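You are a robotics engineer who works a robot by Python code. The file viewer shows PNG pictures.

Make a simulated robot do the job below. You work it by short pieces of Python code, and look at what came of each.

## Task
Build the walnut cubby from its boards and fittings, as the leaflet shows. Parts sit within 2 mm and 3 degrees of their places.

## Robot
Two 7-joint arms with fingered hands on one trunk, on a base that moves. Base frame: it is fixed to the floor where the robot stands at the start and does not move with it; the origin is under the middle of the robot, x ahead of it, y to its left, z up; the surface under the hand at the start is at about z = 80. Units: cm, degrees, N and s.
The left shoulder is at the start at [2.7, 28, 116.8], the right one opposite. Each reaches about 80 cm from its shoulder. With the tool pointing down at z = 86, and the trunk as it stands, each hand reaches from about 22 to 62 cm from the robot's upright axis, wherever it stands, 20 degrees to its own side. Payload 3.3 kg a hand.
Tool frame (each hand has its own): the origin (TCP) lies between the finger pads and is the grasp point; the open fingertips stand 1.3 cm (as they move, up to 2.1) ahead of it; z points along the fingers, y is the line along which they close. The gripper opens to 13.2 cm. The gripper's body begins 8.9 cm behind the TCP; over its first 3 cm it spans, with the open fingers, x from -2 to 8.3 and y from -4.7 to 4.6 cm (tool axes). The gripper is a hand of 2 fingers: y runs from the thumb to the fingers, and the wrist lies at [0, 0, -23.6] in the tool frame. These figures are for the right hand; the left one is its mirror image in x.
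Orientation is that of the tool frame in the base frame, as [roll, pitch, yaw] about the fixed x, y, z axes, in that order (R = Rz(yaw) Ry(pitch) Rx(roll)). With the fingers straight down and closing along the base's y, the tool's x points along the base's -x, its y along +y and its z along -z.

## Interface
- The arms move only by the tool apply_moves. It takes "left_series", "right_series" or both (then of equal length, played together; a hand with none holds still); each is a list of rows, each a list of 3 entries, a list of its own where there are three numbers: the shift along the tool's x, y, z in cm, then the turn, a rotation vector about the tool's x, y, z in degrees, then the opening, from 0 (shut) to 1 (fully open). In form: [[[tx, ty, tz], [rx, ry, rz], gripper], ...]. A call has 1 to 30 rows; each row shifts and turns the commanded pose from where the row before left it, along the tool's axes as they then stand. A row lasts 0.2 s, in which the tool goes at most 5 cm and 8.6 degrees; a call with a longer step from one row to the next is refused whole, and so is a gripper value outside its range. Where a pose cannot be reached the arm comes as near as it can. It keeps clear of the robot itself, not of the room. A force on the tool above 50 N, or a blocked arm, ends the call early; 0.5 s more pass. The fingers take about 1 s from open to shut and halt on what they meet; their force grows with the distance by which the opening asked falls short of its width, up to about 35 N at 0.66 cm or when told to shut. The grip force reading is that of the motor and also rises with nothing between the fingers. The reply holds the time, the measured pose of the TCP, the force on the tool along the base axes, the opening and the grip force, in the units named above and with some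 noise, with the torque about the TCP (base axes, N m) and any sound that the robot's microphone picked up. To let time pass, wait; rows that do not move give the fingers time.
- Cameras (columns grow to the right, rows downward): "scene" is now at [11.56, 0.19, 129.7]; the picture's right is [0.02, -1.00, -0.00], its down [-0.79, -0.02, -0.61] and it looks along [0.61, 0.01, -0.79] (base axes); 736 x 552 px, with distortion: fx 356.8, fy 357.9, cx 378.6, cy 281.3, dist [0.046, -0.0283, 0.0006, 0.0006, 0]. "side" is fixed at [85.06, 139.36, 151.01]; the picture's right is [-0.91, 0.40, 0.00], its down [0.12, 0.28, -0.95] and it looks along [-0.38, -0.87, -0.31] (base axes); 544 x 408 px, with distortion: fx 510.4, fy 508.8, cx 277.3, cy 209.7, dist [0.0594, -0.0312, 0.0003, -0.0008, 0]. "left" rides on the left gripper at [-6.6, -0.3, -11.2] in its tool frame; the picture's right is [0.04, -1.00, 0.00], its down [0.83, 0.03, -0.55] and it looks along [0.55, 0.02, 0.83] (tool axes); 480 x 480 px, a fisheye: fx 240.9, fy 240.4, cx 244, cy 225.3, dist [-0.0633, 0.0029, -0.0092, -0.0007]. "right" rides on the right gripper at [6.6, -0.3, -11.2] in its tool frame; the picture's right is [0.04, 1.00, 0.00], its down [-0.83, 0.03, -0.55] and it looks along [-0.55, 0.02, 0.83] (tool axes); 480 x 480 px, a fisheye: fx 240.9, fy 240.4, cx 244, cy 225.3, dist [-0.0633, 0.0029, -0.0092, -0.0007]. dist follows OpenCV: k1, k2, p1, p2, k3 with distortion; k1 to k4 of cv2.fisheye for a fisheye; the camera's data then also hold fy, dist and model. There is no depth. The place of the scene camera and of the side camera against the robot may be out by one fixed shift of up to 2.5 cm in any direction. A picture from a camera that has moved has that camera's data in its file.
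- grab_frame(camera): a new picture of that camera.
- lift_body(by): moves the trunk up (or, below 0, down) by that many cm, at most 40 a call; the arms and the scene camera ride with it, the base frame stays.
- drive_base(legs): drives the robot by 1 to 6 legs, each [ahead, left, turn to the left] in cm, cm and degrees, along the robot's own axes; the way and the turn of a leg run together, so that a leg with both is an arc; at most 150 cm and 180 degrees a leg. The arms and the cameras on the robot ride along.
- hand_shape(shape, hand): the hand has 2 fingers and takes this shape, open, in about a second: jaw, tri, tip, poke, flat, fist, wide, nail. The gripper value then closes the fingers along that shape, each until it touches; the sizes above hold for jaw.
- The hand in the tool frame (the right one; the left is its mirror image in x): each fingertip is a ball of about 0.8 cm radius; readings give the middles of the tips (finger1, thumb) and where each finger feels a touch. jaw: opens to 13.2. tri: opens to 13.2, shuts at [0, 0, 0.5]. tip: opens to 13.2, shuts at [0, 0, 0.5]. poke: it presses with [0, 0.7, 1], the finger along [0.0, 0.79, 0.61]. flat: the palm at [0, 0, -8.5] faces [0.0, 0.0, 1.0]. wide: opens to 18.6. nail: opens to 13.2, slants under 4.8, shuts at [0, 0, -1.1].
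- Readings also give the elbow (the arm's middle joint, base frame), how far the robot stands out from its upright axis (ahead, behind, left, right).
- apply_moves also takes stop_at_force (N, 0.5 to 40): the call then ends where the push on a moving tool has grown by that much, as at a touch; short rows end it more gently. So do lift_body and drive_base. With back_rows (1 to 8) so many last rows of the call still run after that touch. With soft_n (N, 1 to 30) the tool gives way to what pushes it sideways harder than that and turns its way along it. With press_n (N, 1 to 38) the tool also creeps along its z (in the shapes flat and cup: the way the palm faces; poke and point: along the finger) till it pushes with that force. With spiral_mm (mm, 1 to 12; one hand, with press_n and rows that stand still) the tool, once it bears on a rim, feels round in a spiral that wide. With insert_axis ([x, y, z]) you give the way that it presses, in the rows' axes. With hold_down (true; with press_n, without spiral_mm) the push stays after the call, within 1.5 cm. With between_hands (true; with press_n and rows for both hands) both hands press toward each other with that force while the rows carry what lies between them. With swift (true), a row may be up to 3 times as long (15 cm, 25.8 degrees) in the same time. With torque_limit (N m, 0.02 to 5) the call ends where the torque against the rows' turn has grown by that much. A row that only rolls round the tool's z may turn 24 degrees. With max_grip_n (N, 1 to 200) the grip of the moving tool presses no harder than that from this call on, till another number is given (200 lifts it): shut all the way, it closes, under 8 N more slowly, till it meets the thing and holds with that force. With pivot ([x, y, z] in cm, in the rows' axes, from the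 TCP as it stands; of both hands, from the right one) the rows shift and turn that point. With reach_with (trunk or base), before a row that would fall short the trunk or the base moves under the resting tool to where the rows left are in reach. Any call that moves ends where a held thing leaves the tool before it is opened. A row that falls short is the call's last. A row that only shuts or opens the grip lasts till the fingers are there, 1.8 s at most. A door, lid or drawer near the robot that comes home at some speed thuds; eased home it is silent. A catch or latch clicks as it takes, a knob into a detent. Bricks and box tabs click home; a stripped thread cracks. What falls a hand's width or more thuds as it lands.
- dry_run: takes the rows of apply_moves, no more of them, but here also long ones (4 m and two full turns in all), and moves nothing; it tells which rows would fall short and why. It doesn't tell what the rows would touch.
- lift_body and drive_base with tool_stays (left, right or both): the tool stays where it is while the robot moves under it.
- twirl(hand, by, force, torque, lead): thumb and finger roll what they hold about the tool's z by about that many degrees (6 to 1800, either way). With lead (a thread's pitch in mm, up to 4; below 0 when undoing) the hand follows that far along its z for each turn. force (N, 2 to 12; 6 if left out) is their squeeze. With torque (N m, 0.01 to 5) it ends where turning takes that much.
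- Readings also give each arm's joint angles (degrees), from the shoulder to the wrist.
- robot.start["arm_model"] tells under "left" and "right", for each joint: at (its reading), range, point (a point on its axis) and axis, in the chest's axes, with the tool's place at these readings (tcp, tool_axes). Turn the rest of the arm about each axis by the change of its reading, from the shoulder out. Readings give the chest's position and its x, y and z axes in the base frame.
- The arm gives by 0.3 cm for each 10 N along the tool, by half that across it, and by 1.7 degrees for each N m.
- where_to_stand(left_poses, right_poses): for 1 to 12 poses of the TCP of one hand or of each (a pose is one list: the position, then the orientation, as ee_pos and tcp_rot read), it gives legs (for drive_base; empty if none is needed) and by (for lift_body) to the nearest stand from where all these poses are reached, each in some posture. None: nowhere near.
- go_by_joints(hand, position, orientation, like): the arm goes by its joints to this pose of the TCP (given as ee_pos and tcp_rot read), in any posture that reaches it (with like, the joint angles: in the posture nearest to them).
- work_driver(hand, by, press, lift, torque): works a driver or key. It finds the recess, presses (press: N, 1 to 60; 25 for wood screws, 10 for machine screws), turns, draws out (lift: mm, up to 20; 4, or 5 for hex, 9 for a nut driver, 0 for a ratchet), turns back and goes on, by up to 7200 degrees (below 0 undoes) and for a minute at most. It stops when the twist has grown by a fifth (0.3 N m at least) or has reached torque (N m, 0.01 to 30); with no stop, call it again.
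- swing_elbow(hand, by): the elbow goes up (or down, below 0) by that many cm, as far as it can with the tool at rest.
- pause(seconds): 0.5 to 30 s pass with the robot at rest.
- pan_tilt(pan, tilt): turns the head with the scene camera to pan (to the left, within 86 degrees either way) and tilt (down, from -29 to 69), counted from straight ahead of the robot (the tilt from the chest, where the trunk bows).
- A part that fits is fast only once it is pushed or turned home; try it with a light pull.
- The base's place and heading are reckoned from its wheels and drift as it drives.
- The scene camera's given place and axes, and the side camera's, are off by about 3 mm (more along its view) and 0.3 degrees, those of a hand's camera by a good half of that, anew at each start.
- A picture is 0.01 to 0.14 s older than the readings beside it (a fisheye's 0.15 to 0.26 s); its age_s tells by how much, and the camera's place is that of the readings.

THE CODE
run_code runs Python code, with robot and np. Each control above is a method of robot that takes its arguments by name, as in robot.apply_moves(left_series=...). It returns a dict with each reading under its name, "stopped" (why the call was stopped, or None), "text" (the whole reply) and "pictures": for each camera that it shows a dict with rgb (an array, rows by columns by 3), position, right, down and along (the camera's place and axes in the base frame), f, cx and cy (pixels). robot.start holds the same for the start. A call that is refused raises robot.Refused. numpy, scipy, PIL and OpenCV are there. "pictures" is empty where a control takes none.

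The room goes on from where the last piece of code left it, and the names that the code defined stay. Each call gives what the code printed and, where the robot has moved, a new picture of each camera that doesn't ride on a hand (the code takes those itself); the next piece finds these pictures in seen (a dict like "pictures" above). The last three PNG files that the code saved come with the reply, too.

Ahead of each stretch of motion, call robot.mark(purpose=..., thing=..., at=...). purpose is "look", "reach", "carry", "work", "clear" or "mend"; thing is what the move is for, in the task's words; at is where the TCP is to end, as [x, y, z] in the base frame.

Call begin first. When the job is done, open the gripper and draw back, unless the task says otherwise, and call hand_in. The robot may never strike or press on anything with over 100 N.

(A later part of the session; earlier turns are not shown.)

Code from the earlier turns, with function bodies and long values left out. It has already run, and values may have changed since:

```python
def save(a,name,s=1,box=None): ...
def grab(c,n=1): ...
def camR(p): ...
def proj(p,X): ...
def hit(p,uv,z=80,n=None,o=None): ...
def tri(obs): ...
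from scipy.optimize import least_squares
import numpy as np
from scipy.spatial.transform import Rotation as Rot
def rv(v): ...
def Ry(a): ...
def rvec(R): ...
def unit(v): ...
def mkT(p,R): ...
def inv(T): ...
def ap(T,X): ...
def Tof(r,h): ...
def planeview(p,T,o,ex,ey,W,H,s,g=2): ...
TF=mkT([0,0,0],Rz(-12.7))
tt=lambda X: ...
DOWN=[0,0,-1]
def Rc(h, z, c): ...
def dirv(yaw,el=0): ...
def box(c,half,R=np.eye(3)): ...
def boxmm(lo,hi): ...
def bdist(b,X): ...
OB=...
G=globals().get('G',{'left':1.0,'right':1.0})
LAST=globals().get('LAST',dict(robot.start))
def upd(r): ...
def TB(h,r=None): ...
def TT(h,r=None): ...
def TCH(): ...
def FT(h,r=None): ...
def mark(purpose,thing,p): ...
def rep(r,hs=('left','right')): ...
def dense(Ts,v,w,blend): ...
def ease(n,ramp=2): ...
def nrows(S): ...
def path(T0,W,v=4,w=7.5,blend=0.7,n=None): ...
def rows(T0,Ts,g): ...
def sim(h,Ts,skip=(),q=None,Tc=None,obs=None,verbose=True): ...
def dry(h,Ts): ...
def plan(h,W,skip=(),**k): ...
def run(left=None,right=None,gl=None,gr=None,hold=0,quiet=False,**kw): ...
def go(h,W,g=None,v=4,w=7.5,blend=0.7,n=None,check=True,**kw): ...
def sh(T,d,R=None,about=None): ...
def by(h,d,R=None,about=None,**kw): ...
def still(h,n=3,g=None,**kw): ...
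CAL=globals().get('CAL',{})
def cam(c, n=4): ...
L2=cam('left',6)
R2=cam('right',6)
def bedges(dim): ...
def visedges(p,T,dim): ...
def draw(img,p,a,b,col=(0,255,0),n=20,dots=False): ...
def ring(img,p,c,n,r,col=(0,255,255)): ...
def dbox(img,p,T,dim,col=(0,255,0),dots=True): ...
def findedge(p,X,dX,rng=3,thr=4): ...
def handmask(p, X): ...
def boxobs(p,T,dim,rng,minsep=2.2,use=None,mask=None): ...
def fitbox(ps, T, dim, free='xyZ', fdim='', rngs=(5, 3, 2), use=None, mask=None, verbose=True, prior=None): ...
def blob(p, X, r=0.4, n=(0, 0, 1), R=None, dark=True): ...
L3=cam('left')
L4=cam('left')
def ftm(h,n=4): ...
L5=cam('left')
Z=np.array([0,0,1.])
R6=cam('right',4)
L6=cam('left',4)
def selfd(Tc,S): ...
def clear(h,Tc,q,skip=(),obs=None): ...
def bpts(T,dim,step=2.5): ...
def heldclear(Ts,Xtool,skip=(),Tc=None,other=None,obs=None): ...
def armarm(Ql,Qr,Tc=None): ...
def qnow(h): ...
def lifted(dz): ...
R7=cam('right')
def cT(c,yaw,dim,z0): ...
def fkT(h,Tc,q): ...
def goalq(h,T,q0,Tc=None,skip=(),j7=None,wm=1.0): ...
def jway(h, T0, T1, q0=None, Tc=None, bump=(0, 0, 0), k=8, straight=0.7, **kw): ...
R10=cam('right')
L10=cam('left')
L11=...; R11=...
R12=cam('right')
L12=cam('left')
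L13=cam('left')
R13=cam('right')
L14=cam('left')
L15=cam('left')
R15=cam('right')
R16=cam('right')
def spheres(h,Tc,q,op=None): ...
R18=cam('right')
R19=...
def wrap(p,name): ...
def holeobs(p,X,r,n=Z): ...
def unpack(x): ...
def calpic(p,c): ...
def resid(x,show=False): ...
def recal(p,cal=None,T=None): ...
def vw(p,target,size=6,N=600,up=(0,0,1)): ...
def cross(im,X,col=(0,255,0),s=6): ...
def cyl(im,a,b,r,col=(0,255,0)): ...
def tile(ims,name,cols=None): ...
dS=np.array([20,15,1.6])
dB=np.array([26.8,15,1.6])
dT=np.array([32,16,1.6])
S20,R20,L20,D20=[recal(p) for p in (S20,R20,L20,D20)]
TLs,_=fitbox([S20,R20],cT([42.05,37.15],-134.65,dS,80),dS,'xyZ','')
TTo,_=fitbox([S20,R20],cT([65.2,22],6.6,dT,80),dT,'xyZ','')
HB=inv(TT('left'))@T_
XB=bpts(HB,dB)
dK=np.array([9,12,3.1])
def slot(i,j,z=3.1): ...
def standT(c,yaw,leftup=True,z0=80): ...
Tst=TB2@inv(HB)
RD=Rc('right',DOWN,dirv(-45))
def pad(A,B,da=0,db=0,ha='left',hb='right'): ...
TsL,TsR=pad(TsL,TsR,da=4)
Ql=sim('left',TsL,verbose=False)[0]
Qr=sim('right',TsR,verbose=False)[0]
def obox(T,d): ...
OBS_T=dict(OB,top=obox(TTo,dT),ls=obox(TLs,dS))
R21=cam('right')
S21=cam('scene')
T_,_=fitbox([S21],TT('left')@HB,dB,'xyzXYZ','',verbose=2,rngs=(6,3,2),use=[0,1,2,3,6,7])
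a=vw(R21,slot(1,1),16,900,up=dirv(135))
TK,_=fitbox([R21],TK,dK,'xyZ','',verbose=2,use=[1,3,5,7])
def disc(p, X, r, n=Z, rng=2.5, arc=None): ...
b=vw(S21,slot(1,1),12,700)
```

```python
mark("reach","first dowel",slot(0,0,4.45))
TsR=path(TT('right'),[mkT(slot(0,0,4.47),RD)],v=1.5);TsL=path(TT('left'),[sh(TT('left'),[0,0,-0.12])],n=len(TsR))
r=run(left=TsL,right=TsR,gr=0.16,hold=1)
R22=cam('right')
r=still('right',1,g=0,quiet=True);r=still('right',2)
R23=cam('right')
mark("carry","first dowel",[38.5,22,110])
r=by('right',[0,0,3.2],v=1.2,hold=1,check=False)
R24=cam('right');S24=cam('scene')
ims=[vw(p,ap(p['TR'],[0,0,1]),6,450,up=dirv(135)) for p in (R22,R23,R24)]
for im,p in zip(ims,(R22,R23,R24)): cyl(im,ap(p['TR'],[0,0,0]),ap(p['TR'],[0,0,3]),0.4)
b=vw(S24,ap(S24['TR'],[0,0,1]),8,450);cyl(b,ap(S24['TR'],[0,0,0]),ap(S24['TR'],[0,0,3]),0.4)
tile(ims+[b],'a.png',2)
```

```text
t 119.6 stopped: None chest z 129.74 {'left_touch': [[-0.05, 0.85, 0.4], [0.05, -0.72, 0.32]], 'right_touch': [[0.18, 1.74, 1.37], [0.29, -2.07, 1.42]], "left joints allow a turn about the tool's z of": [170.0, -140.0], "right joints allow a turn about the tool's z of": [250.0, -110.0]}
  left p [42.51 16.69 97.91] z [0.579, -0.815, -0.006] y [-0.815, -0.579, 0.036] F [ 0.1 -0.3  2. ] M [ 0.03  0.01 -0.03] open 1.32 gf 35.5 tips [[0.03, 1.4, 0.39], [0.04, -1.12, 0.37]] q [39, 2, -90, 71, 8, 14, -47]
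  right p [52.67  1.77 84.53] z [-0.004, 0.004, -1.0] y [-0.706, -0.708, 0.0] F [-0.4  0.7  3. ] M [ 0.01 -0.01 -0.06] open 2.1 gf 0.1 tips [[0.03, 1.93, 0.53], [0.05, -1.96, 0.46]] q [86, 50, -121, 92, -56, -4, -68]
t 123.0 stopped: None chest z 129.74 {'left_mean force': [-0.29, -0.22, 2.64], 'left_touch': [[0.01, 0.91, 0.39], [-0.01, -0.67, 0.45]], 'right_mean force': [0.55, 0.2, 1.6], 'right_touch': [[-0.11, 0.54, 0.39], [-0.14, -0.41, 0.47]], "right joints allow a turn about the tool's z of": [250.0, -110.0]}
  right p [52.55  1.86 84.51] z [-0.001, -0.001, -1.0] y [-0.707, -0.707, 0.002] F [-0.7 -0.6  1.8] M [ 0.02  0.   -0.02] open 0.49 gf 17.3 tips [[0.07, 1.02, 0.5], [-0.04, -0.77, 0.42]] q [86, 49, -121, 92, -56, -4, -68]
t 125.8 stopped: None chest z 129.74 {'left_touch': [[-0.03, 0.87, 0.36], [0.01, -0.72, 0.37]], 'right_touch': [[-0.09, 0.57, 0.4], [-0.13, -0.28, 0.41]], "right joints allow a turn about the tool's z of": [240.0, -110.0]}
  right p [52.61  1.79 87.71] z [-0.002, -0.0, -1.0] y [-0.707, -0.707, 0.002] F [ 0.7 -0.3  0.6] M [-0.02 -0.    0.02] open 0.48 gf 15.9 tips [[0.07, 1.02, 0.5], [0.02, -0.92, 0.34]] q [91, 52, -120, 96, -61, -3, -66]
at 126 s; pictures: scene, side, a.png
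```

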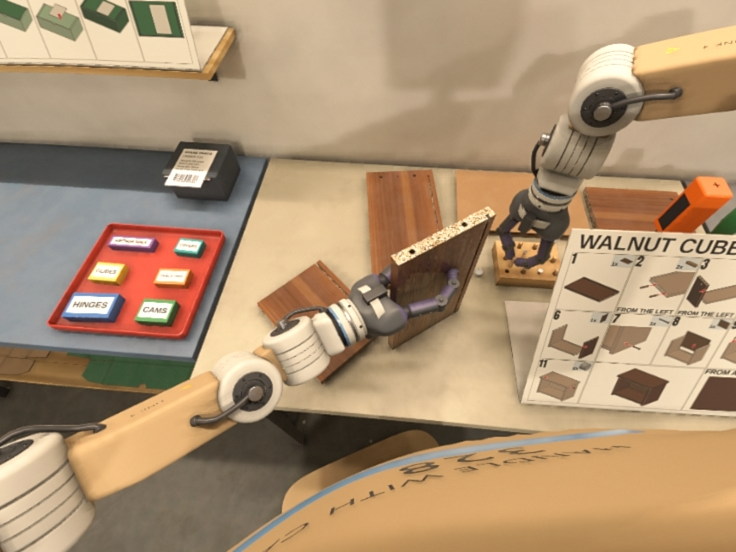

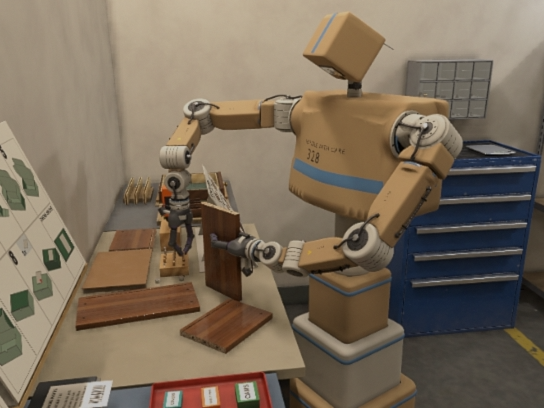

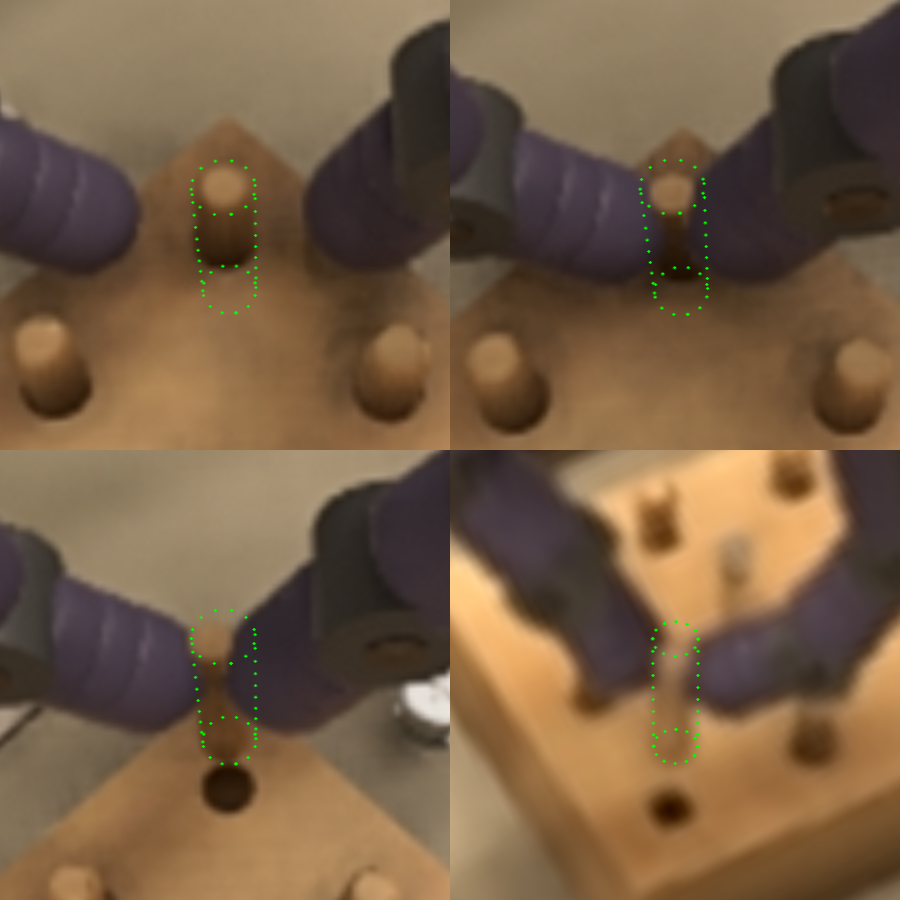

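```python
T_,_=fitbox([S24],TT('left')@HB,dB,'xyzXYZ','',verbose=2,rngs=(6,3,2),use=[0,1,2,3,6,7])
Hs=[]
for y in (4.5,12.5):
    X=ap(T_,[26.8,y,0.8]);X=blob(S24,hit(S24,proj(S24,X),106.8),0.4,R=0.62);Hs.append(X)
print(Hs,np.linalg.norm(Hs[0]-Hs[1]))
RI=Rc('right',DOWN,dirv(-55))
Tpre=mkT(Hs[0]+[0,0,4.0],RI)
Ts=plan('right',[sh(TT('right'),[0,0,16]),mkT([50,7,113],RI),sh(Tpre,[0,0,1.5]),Tpre])
r=run(right=Ts,hold=1)
R25=cam('right',6);S25=cam('scene',6)
ims=[vw(R25,Hs[0],7,600,up=dirv(125)),vw(S25,Hs[0]+Z,9,600)]
for im in ims: cross(im,Hs[0]);cross(im,ap(TT('right'),[0,0,3]),(255,0,0))
tile(ims,'a.png');save(vw(R25,ap(T_,[26.8,7.5,0.8]),22,800,up=dirv(125)),'b.png')
```

```text
fit c [41.44 17.83 93.22] o [46.33 12.09 79.82] rpy [ -4.72 -89.52  39.95] dim [26.8 15.   1.6] n 145 mad 0.15
    scene [(1, 39, 0.01), (2, 26, -0.17), (3, 30, 0.14), (6, 22, -0.22), (7, 22, 0.15)]
[array([ 43.13,  15.51, 106.8 ]), array([ 38.53,  22.01, 106.8 ])] 7.960233621195948
sim right n 12 err 0.0@3 clear 4.0 leaf@4 margin 1 j5@7 qend [ 124.   32. -108.  118.  -77.   25.  -15.]
  dry: every row is in reach
t 127.5 stopped: stopped in row 7 (right hand): the held thing left the tool; the commanded pose is now the measured one chest z 129.54 {'left_touch': [[0.01, 0.95, 0.32], [-0.02, -0.66, 0.29]], "right joints allow a turn about the tool's z of": [230.0, -120.0], 'heard': 'thud', 'stopped in row 7 (right hand)': 'the held thing left the tool; the commanded pose is now the measured one'}
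  right p [ 52.21   2.62 104.11] z [0.0, 0.007, -1.0] y [-0.729, -0.685, -0.005] F [-0.6 -0.1  0.4] M [ 0.03 -0.01  0.  ] open 0.0 gf 32.4 tips [[-0.02, 0.59, 0.62], [0.01, -0.68, 0.49]] q [122, 53, -124, 109, -76, 15, -56]
at 128 s; pictures: scene, side, a.png, b.png
```

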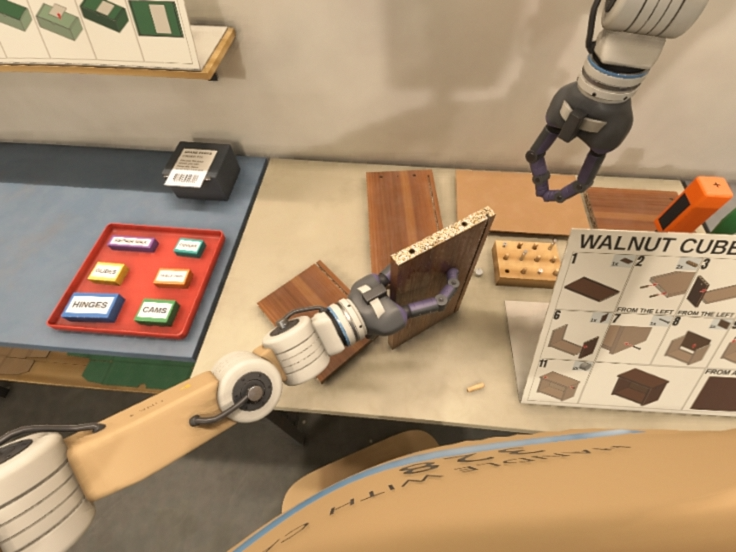

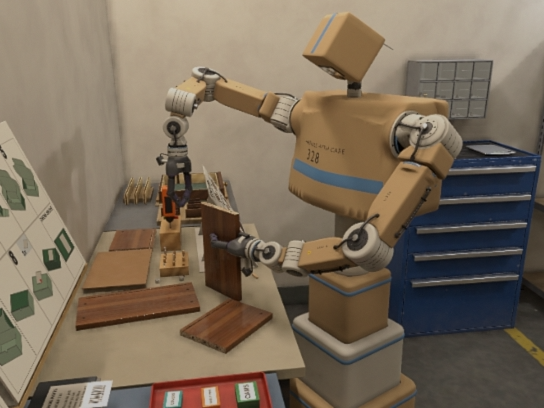

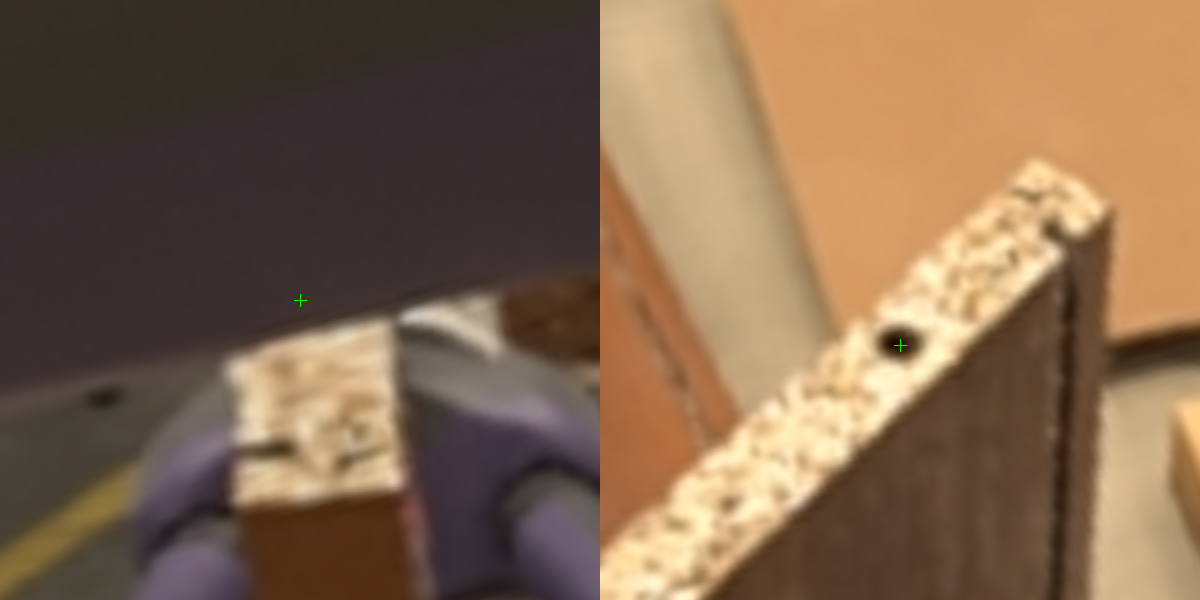

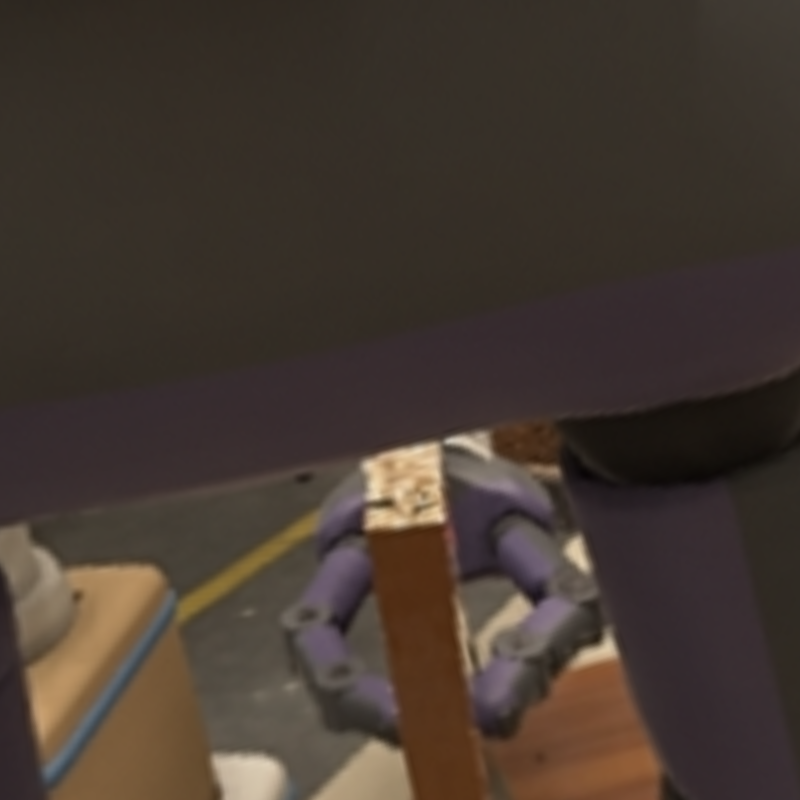

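```python
S26=cam('scene',6);D26=cam('side',6);R26=cam('right',6)
X=hit(S26,[475,387],80.4);print(X)
a=vw(S26,X,8,500,up=(1,0,0));b=vw(recal(S25),X,8,500,up=(1,0,0));c=vw(S26,slot(1,1),16,500,up=(1,0,0));d=vw(R26,slot(1,1),22,500,up=(1,0,0))
tile([a,b,c,d],'a.png',2)
ims=[vw(p,ap(p['TR'],[0,0,0.6]),3.5,450,up=dirv(135)) for p in (R22,R23,R24)]
for im in ims: im['rgb']=np.clip(im['rgb'].astype(float)*1.6,0,255).astype(np.uint8)
tile(ims,'b.png')
```

```text
[30.42  9.25 80.4 ]
at 128 s; pictures: a.png, b.png
```

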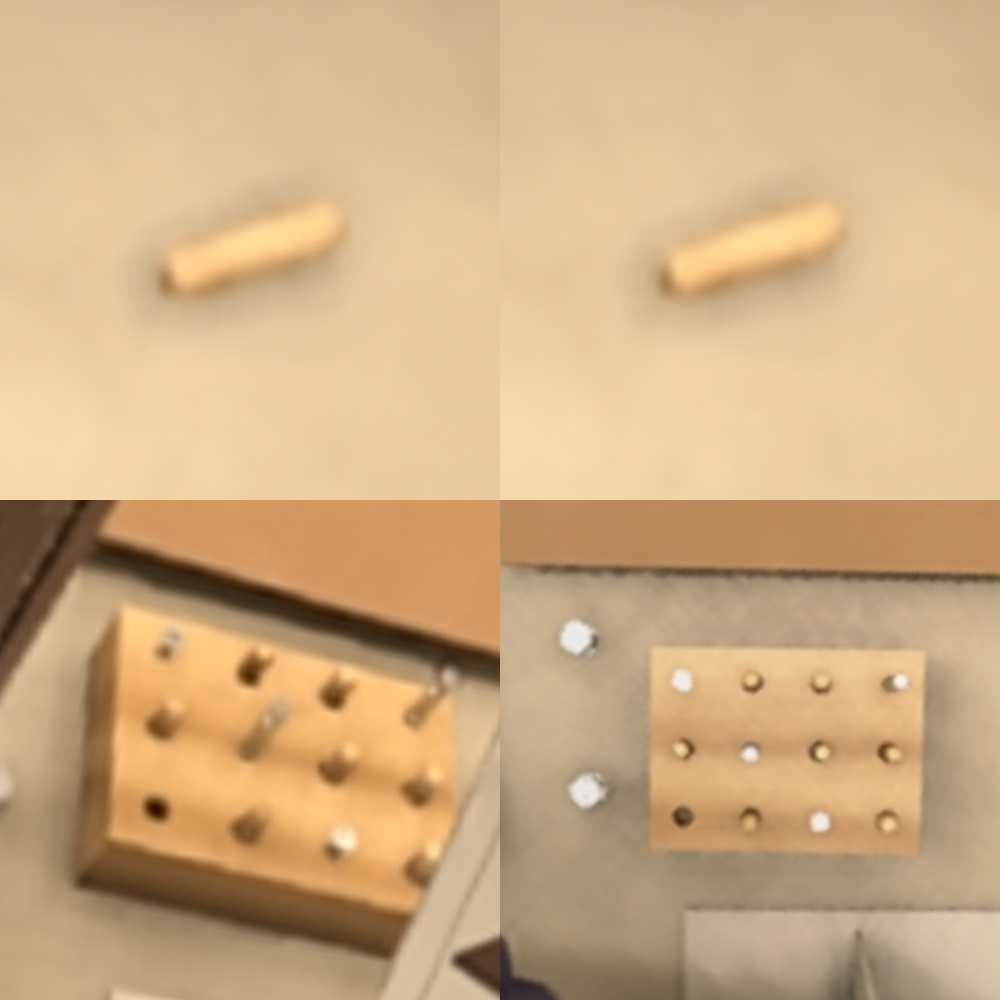

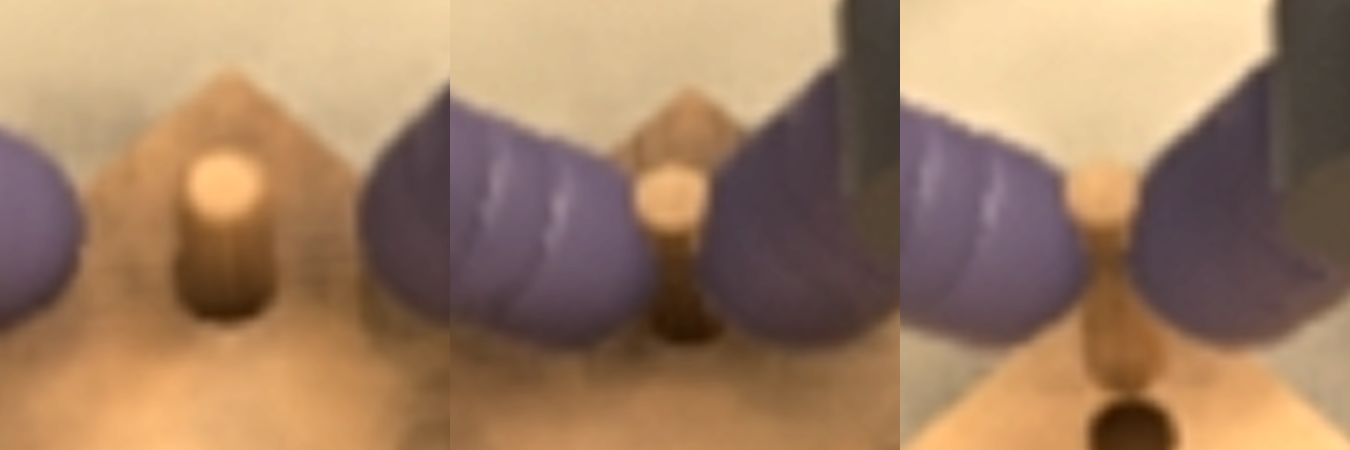

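```python
for i,j in [(1,0),(0,1),(1,2),(0,0)]:
    ob=[]
    for p in ((R21,R22,R24,R26) if (i,j)!=(0,0) else (R21,R22)):
        X=disc(p,slot(i,j,4.45),0.3,rng=2.5);ob.append((p,proj(p,X)))
    X,res=tri(ob);print(i,j,(X-slot(i,j,0)).round(2),res, [(hit(p,u,84.45)-slot(i,j,4.45)).round(2)[:2] for p,u in ob])
for p in (R21,R22,R23,R24,R26):
    print(p['TR'][:3,3].round(2),[(disc(p,slot(i,j),0.5,arc=(p['position']*[1,1,0]-slot(i,j)*[1,1,0],-0.3))-slot(i,j)).round(2)[:2] for i,j in [(1,0),(0,1),(1,2),(2,1)]])
```

```text
1 0 [ 0.05 -0.09  4.41] [array([ 0.5, -1.2]), array([0.5, 0.2]), array([-0.7,  1. ]), array([-0.1,  0.1])] [array([ 0.02, -0.02]), array([ 0.08, -0.1 ]), array([ 0.07, -0.18]), array([ 0.05, -0.11])]
0 1 [ 0.03 -0.06  4.45] [array([ 0.6, -0.6]), array([ 1.1, -0.4]), array([-1.3,  0.9]), array([-0.1,  0.1])] [array([0.03, 0.  ]), array([ 0.05, -0.01]), array([ 0.03, -0.16]), array([ 0.03, -0.08])]
1 2 [ 0.06 -0.08  4.44] [array([ 0.7, -0.8]), array([-0.1,  0.3]), array([-0.7,  1. ]), array([ 0. , -0.2])] [array([ 0.05, -0.01]), array([ 0.07, -0.09]), array([ 0.08, -0.15]), array([ 0.05, -0.06])]
0 0 [-0.1   0.11  4.08] [array([0., 0.]), array([-0., -0.])] [array([0.02, 0.01]), array([ 0.06, -0.03])]
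[52.61  2.   89.03] [array([ 0., -0.]), array([-0.02, -0.01]), array([-0.02, -0.02]), array([0.02, 0.  ])]
[52.67  1.77 84.53] [array([ 0.04, -0.07]), array([ 0.08, -0.07]), array([ 0.05, -0.04]), array([ 0.03, -0.07])]
[52.55  1.86 84.51] [array([ 0.12, -0.06]), array([ 0.16, -0.04]), array([0.14, 0.01]), array([ 0.1, -0. ])]
[52.61  1.79 87.71] [array([ 0.02, -0.15]), array([ 0.05, -0.14]), array([ 0.04, -0.1 ]), array([ 0.03, -0.09])]
[ 52.21   2.62 104.11] [array([-0.25,  0.21]), array([-0.05, -0.07]), array([ 0.01, -0.41]), array([ 0.04, -0.  ])]
at 128 s; pictures: none, as the robot has not moved
```

```python
MOUNT={}
for h,ps in (('right',[R2,R6,R7,R10,R11,R12,R13,R15,R16,R18,R19,R20,R21,R22,R23,R24,R25,R26]),('left',[L2,L3,L4,L5,L6,L10,L11,L12,L13,L14,L15,L20])):
    Ms=[inv(p['TF']@p['TR' if h=='right' else 'TL'])@mkT(p['raw']['position'],Rot.from_matrix(camR(p['raw']).T).as_matrix()) for p in ps]
    t=np.array([M[:3,3] for M in Ms]);Rm=Rot.from_matrix([M[:3,:3] for M in Ms]).mean().as_matrix()
    print(h,t.mean(0).round(3),t.std(0).round(3),np.std([rvec(Rm.T@M[:3,:3]) for M in Ms],0).round(3));MOUNT[h]=mkT(np.median(t,0),Rm)
lib=r'''
def tie(p):
    c=p['name']
    if c in MOUNT:
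        M=p['TF']@p['TR' if c=='right' else 'TL']@MOUNT[c];p=dict(p)
        p['raw']=dict(position=M[:3,3].copy(),right=M[:3,0].copy(),down=M[:3,1].copy(),along=M[:3,2].copy())
    return recal(p)
def cam(c,n=4):
    p=grab(c,n);p['raw']={k:p[k].copy() for k in ('position','right','down','along')};p['name']=c;p['TF']=TF.copy()
    p['TL']=TT('left');p['TR']=TT('right');p['TC']=TCH()
    return tie(p)
'''
open('lib9.py','w').write(lib);exec(lib)
for p in (R22,R23):
    q=tie(p);X=disc(q,slot(0,0,4.45),0.3);print(ap(inv(q['TR']),X).round(3),ap(inv(q['TR']),disc(q,slot(1,0),0.5)).round(2))
r1=robot.grab_frame(camera='right');r2=robot.grab_frame(camera='right');print(r1['pictures']['right']['position'],r2['pictures']['right']['position'],r1['text'])
```

```text
right [  6.58  -0.29 -11.29] [0.07 0.11 0.09] [0.1  0.07 0.06]
left [ -6.6   -0.21 -11.1 ] [0.06 0.08 0.1 ] [0.06 0.07 0.11]
[ 0.07 -0.01  0.08] [ 2.21 -2.04  1.42]
[-0.03  0.14  0.06] [ 2.23 -2.03  1.41]
[ 55.12 -14.43 115.46] [ 55.12 -14.43 115.46] taken
at 128 s; pictures: none, as the robot has not moved
```

```python
ims=[]
for p,tips in ((R21,[[0,2.16,0.5],[0,-2.22,0.41]]),(R22,[[0.03,1.93,0.53],[0.05,-1.96,0.46]]),(R24,[[0.07,1.02,0.5],[0.02,-0.92,0.34]]),(R26,[[-0.02,0.59,0.62],[0.01,-0.68,0.49]])):
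    q=tie(p);T=q['TR'];im=vw(q,ap(T,[0,0,0.5]),6.5,650,up=-T[:3,0]);im['rgb']=np.clip(im['rgb'].astype(float)*1.5,0,255).astype(np.uint8)
    for t in tips: X=ap(T,t);ring(im['rgb'],im,X,X-q['position'],0.85);cross(im,X)
    ims.append(im)
tile(ims,'a.png',2)
```

```text
at 128 s; pictures: a.png
```

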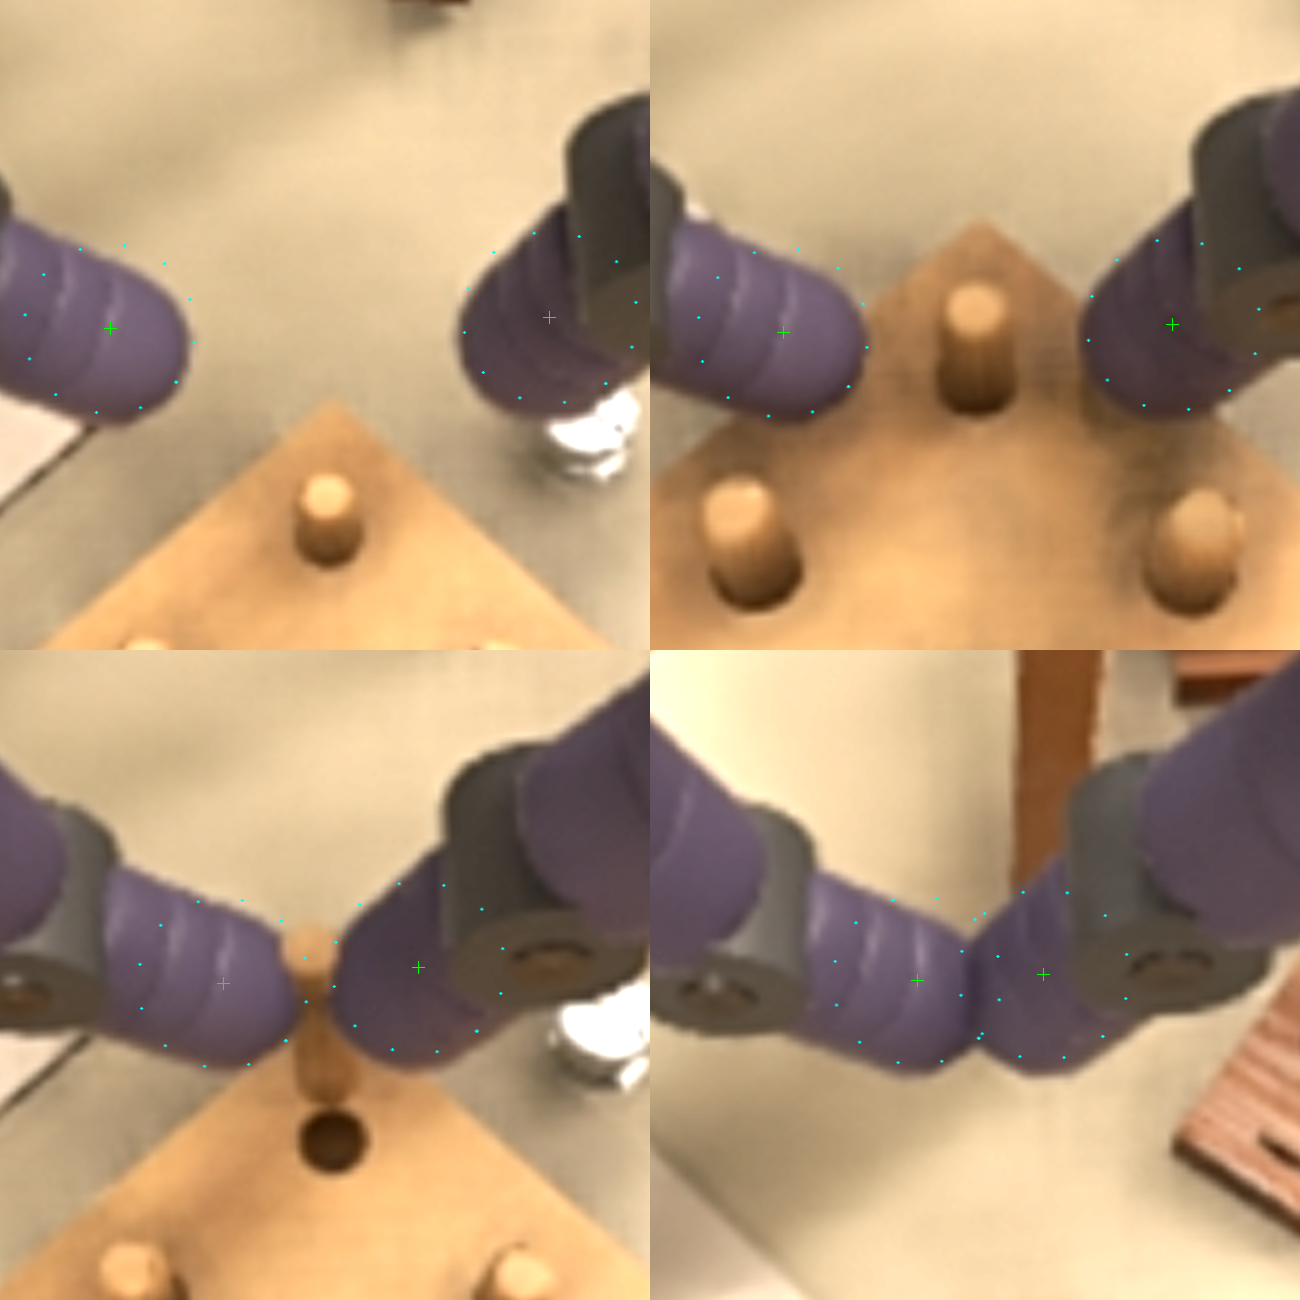

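```python
CAL['right'][7]+=0.13
def holes_offset(p,idx):
    d=[]
    for i,j in idx:
        X=slot(i,j);d.append(disc(p,X,0.5,arc=(p['position']*[1,1,0]-X*[1,1,0],-0.3))-X)
    return np.median(d,0),np.std(d,0)
mark("reach","dowel",slot(1,0,4.6))
r=go('right',[mkT(slot(1,0,12),RD),mkT(slot(1,0,6.0),RD)],g=0.17,hold=1)
R27=cam('right');TK,_=fitbox([R27],TK,dK,'xy','',use=[1,3,5,7]);print(holes_offset(R27,[(0,0),(0,1),(1,2),(2,1),(2,2)]))
X=disc(R27,slot(1,0,4.45),0.3);print(X-slot(1,0,4.45),ap(inv(TT('right')),X))
im=vw(R27,slot(1,0,4),9,600,up=dirv(135));cross(im,X);cross(im,slot(1,0),(255,0,0));save(im,'a.png')
```

```text
t 129.7 stopped: None chest z 130.06 {'left_touch': [[-0.03, 0.86, 0.48], [0.0, -0.72, 0.42]], "right joints allow a turn about the tool's z of": [260.0, -110.0]}
  right p [55.54  1.86 86.07] z [0.005, 0.0, -1.0] y [-0.707, -0.707, -0.003] F [-0.6  0.1 -0.6] M [ 0.04 -0.03  0.  ] open 2.14 gf 0.0 tips [[0.07, 1.94, 0.5], [-0.12, -1.94, 0.49]] q [90, 47, -125, 86, -54, 2, -70]
fit c [55.38 -2.79 81.55] o [50.76 -8.7  80.  ] rpy [ 0.    0.   -1.13] dim [ 9.  12.   3.1] n 44 mad 0.23
(array([-0.04, -0.  ,  0.  ]), array([0.09, 0.05, 0.  ]))
[-0.01 -0.01  0.  ] [0.05 0.17 1.62]
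at 130 s; pictures: scene, side, a.png
```

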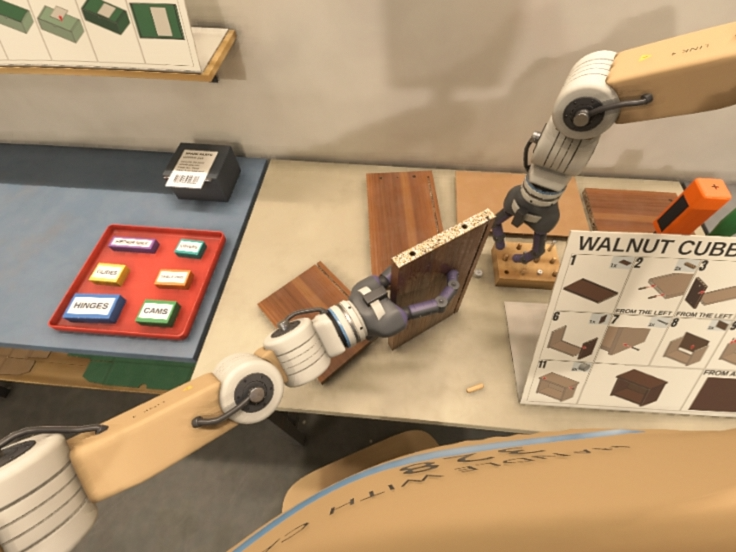

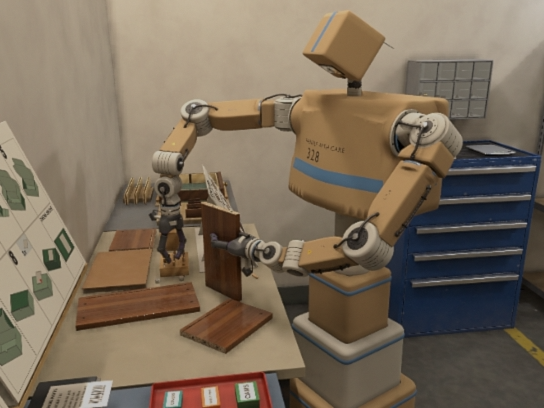

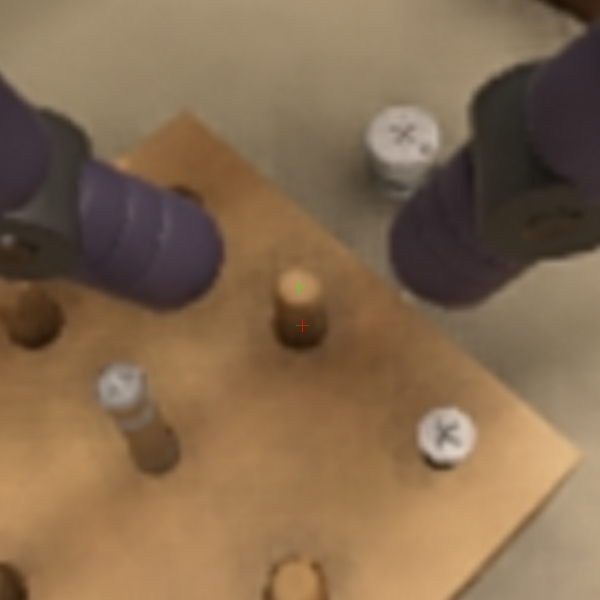

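```python
def tool(h,d,rot=(0,0,0),n=3,g=None,hold=0,**kw):
    T=TT(h);return go(h,T@mkT(d,rv(rot)),g=g,n=n,check=False,hold=hold,**kw)
def touch(h,n=3):
    a=[]
    for i in range(n):
        r=upd(robot.pause(seconds=0.5));t=r.get(h+'_touch')
        if t and all(x is not None for x in t): a.append(t)
    print('touch',np.mean(a,0).round(2).tolist() if a else t,'open',r[h+'_opening'],'gf',r[h+'_grip_force']);return np.mean(a,(0,1)) if a else None
r=tool('right',[0.05,0.17,1.48],n=4,hold=1)
R28=cam('right');X=disc(R28,ap(TT('right'),[0,0,0.14]),0.3);print(ap(inv(TT('right')),X))
if not r.get('right_touch'):
    r=still('right',1,g=0,max_grip_n=5);touch('right')
R29=cam('right')
ims=[vw(p,ap(p['TR'],[0,0,0.6]),4,500,up=dirv(135)) for p in (R28,R29)]
for im,p in zip(ims,(R28,R29)): cyl(im,ap(p['TR'],[0,0,0.14]),ap(p['TR'],[0,0,1.5]),0.4)
tile(ims,'a.png')
```

```text
t 131.0 stopped: None chest z 129.72 {'left_touch': [[-0.02, 0.83, 0.42], [-0.02, -0.73, 0.37]], "right joints allow a turn about the tool's z of": [260.0, -110.0]}
  right p [55.57  1.59 84.56] z [0.005, 0.0, -1.0] y [-0.707, -0.707, -0.003] F [ 0.7 -0.3 -0.1] M [0.01 0.02 0.01] open 2.14 gf 0.1 tips [[0.07, 1.94, 0.5], [-0.12, -1.94, 0.49]] q [87, 47, -123, 84, -54, 1, -72]
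[-0.02 -0.15  0.14]
t 132.5 stopped: None chest z 129.72 {'left_mean force': [-0.07, -0.15, -2.26], 'left_touch': [[0.02, 0.92, 0.42], [-0.05, -0.74, 0.47]], 'right_mean force': [0.04, -0.08, 0.43], 'right_touch': [[-0.01, 0.38, 0.52], [-0.08, -0.29, 0.48]], "right joints allow a turn about the tool's z of": [260.0, -110.0]}
  right p [55.56  1.62 84.55] z [0.005, 0.0, -1.0] y [-0.707, -0.707, -0.003] F [1.1 1.  0.5] M [-0.01 -0.   -0.06] open 0.39 gf 2.8 tips [[0.0, 1.03, 0.46], [0.0, -1.0, 0.47]] q [87, 47, -123, 84, -54, 1, -72]
touch [[-0.11, 0.54, 0.5], [-0.13, -0.4, 0.62]] open 0.18 gf 3.0
at 136 s; pictures: scene, side, a.png
```

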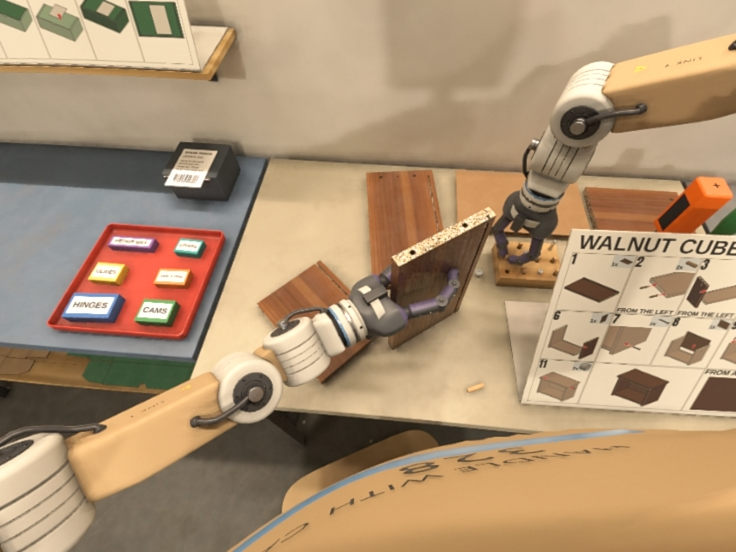

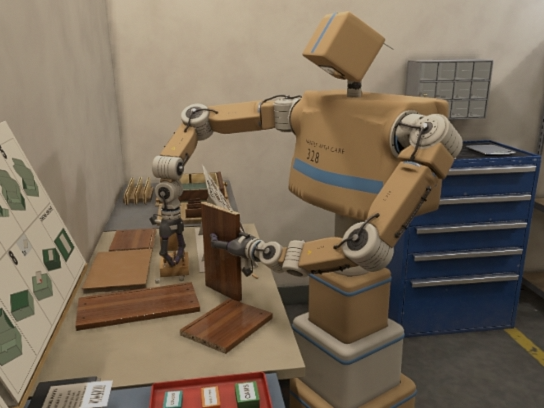

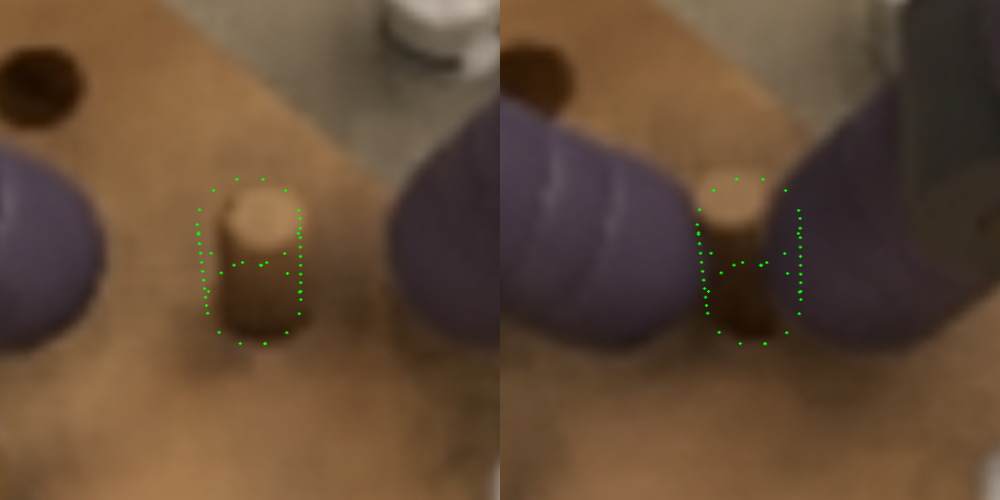

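```python
ims=[]
for k in range(3):
    touch('right',3);print(LAST['right_fingertips'],LAST['clock'])
    p=cam('right');X=disc(p,ap(TT('right'),[-0.2,0.1,0.14]),0.3);print(ap(inv(TT('right')),X))
    im=vw(p,ap(p['TR'],[0,0,0.6]),4,450,up=dirv(135));cyl(im,ap(p['TR'],[0,0,0.14]),ap(p['TR'],[0,0,1.5]),0.4);im['rgb']=np.clip(im['rgb']*1.6,0,255).astype(np.uint8);ims.append(im)
tile(ims,'a.png')
```

```text
touch [[-0.23, 0.51, 0.51], [-0.18, -0.29, 0.62]] open 0.15 gf 3.0
[[0.03, 1.14, 0.61], [-0.03, -0.89, 0.55]] 141.4
[-0.31  0.15  0.14]
touch [[-0.25, 0.51, 0.5], [-0.21, -0.29, 0.63]] open 0.15 gf 3.1
[[0.03, 1.14, 0.61], [-0.03, -0.89, 0.55]] 144.9
[-0.31  0.15  0.14]
touch [[-0.22, 0.48, 0.52], [-0.23, -0.28, 0.61]] open 0.15 gf 2.9
[[0.03, 1.14, 0.61], [-0.03, -0.89, 0.55]] 148.4
[-0.31  0.15  0.14]
at 149 s; pictures: scene, side, a.png
```

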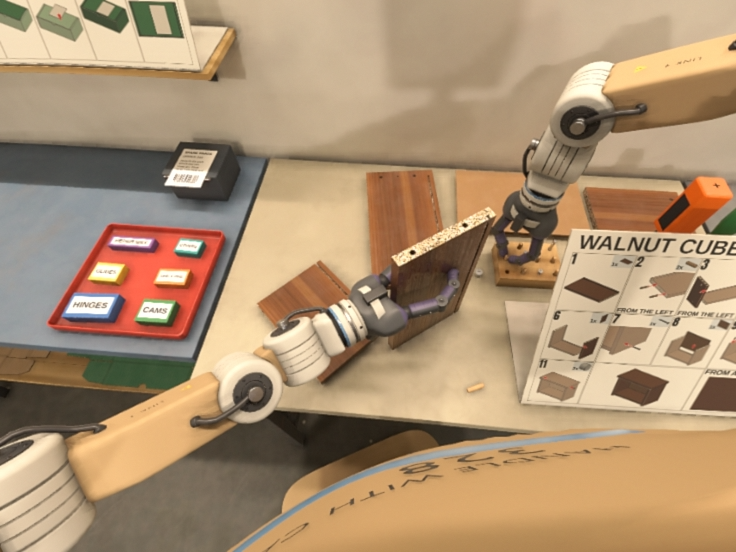

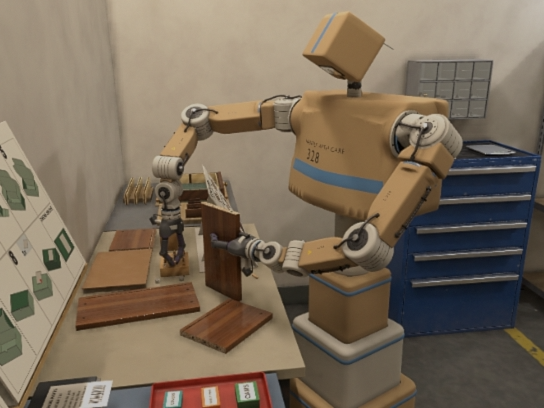

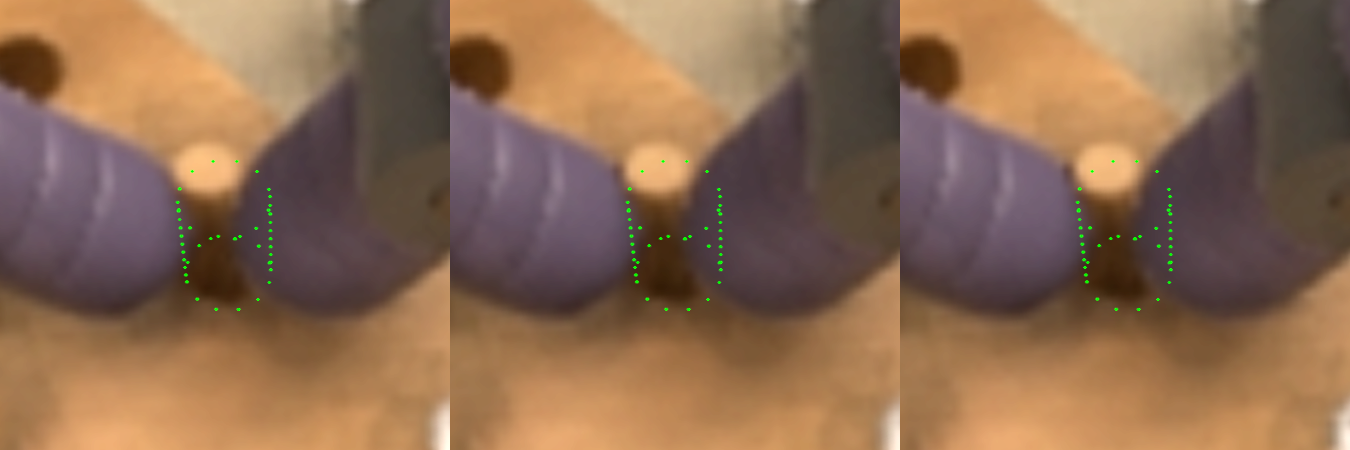

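```python
mark("mend","dowel",slot(1,0,9))
r=still('right',3,g=0.16,quiet=True)
r=by('right',[0,0,5.0],v=2,check=False,quiet=True)
r=upd(robot.hand_shape(shape='nail',hand='right'));G['right']=1.0;rep(r,'right')
r=still('right',5,g=0.15)
R30=cam('right');S30=cam('scene');D30=cam('side',8)
T=TT('right')
a=vw(R30,ap(T,[0,0,-1]),9,700,up=-T[:3,0]);a['rgb']=np.clip(a['rgb']*1.5,0,255).astype(np.uint8)
b=vw(S30,ap(T,[0,0,-2]),14,700)
tile([a,b],'a.png')
save(planeview(S30,T,[0,7,-9],[0,-1,0],[0,0,1],14,11,60,g=1),'b.png')
```

```text
t 152.0 stopped: None chest z 129.72 {'left_touch': [[0.02, 0.89, 0.32], [0.08, -0.76, 0.32]]}
  right p [55.51  1.77 89.61] z [0.005, 0.0, -1.0] y [-0.707, -0.707, -0.003] F [-0.2 -0.3  1. ] M [0. 0. 0.] open 13.13 gf 0.0 tips [[0.02, 7.32, 0.63], [0.0, -7.31, 0.51]] q [94, 50, -121, 90, -62, 2, -70]
t 155.4 stopped: None chest z 129.72 {'left_mean force': [0.12, 0.08, -1.97], 'left_touch': [[-0.03, 0.88, 0.38], [-0.05, -0.71, 0.38]], 'right_mean force': [-0.01, 0.12, -0.12], "right joints allow a turn about the tool's z of": [250.0, -110.0]}
  right p [55.51  1.77 89.61] z [0.005, 0.0, -1.0] y [-0.707, -0.707, -0.003] F [0.1 0.5 0.7] M [0.01 0.01 0.01] open 1.99 gf 0.1 tips [[0.03, 1.65, -1.04], [0.01, -1.86, -1.19]] q [94, 50, -121, 90, -62, 2, -70]
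at 155 s; pictures: scene, side, a.png, b.png
```

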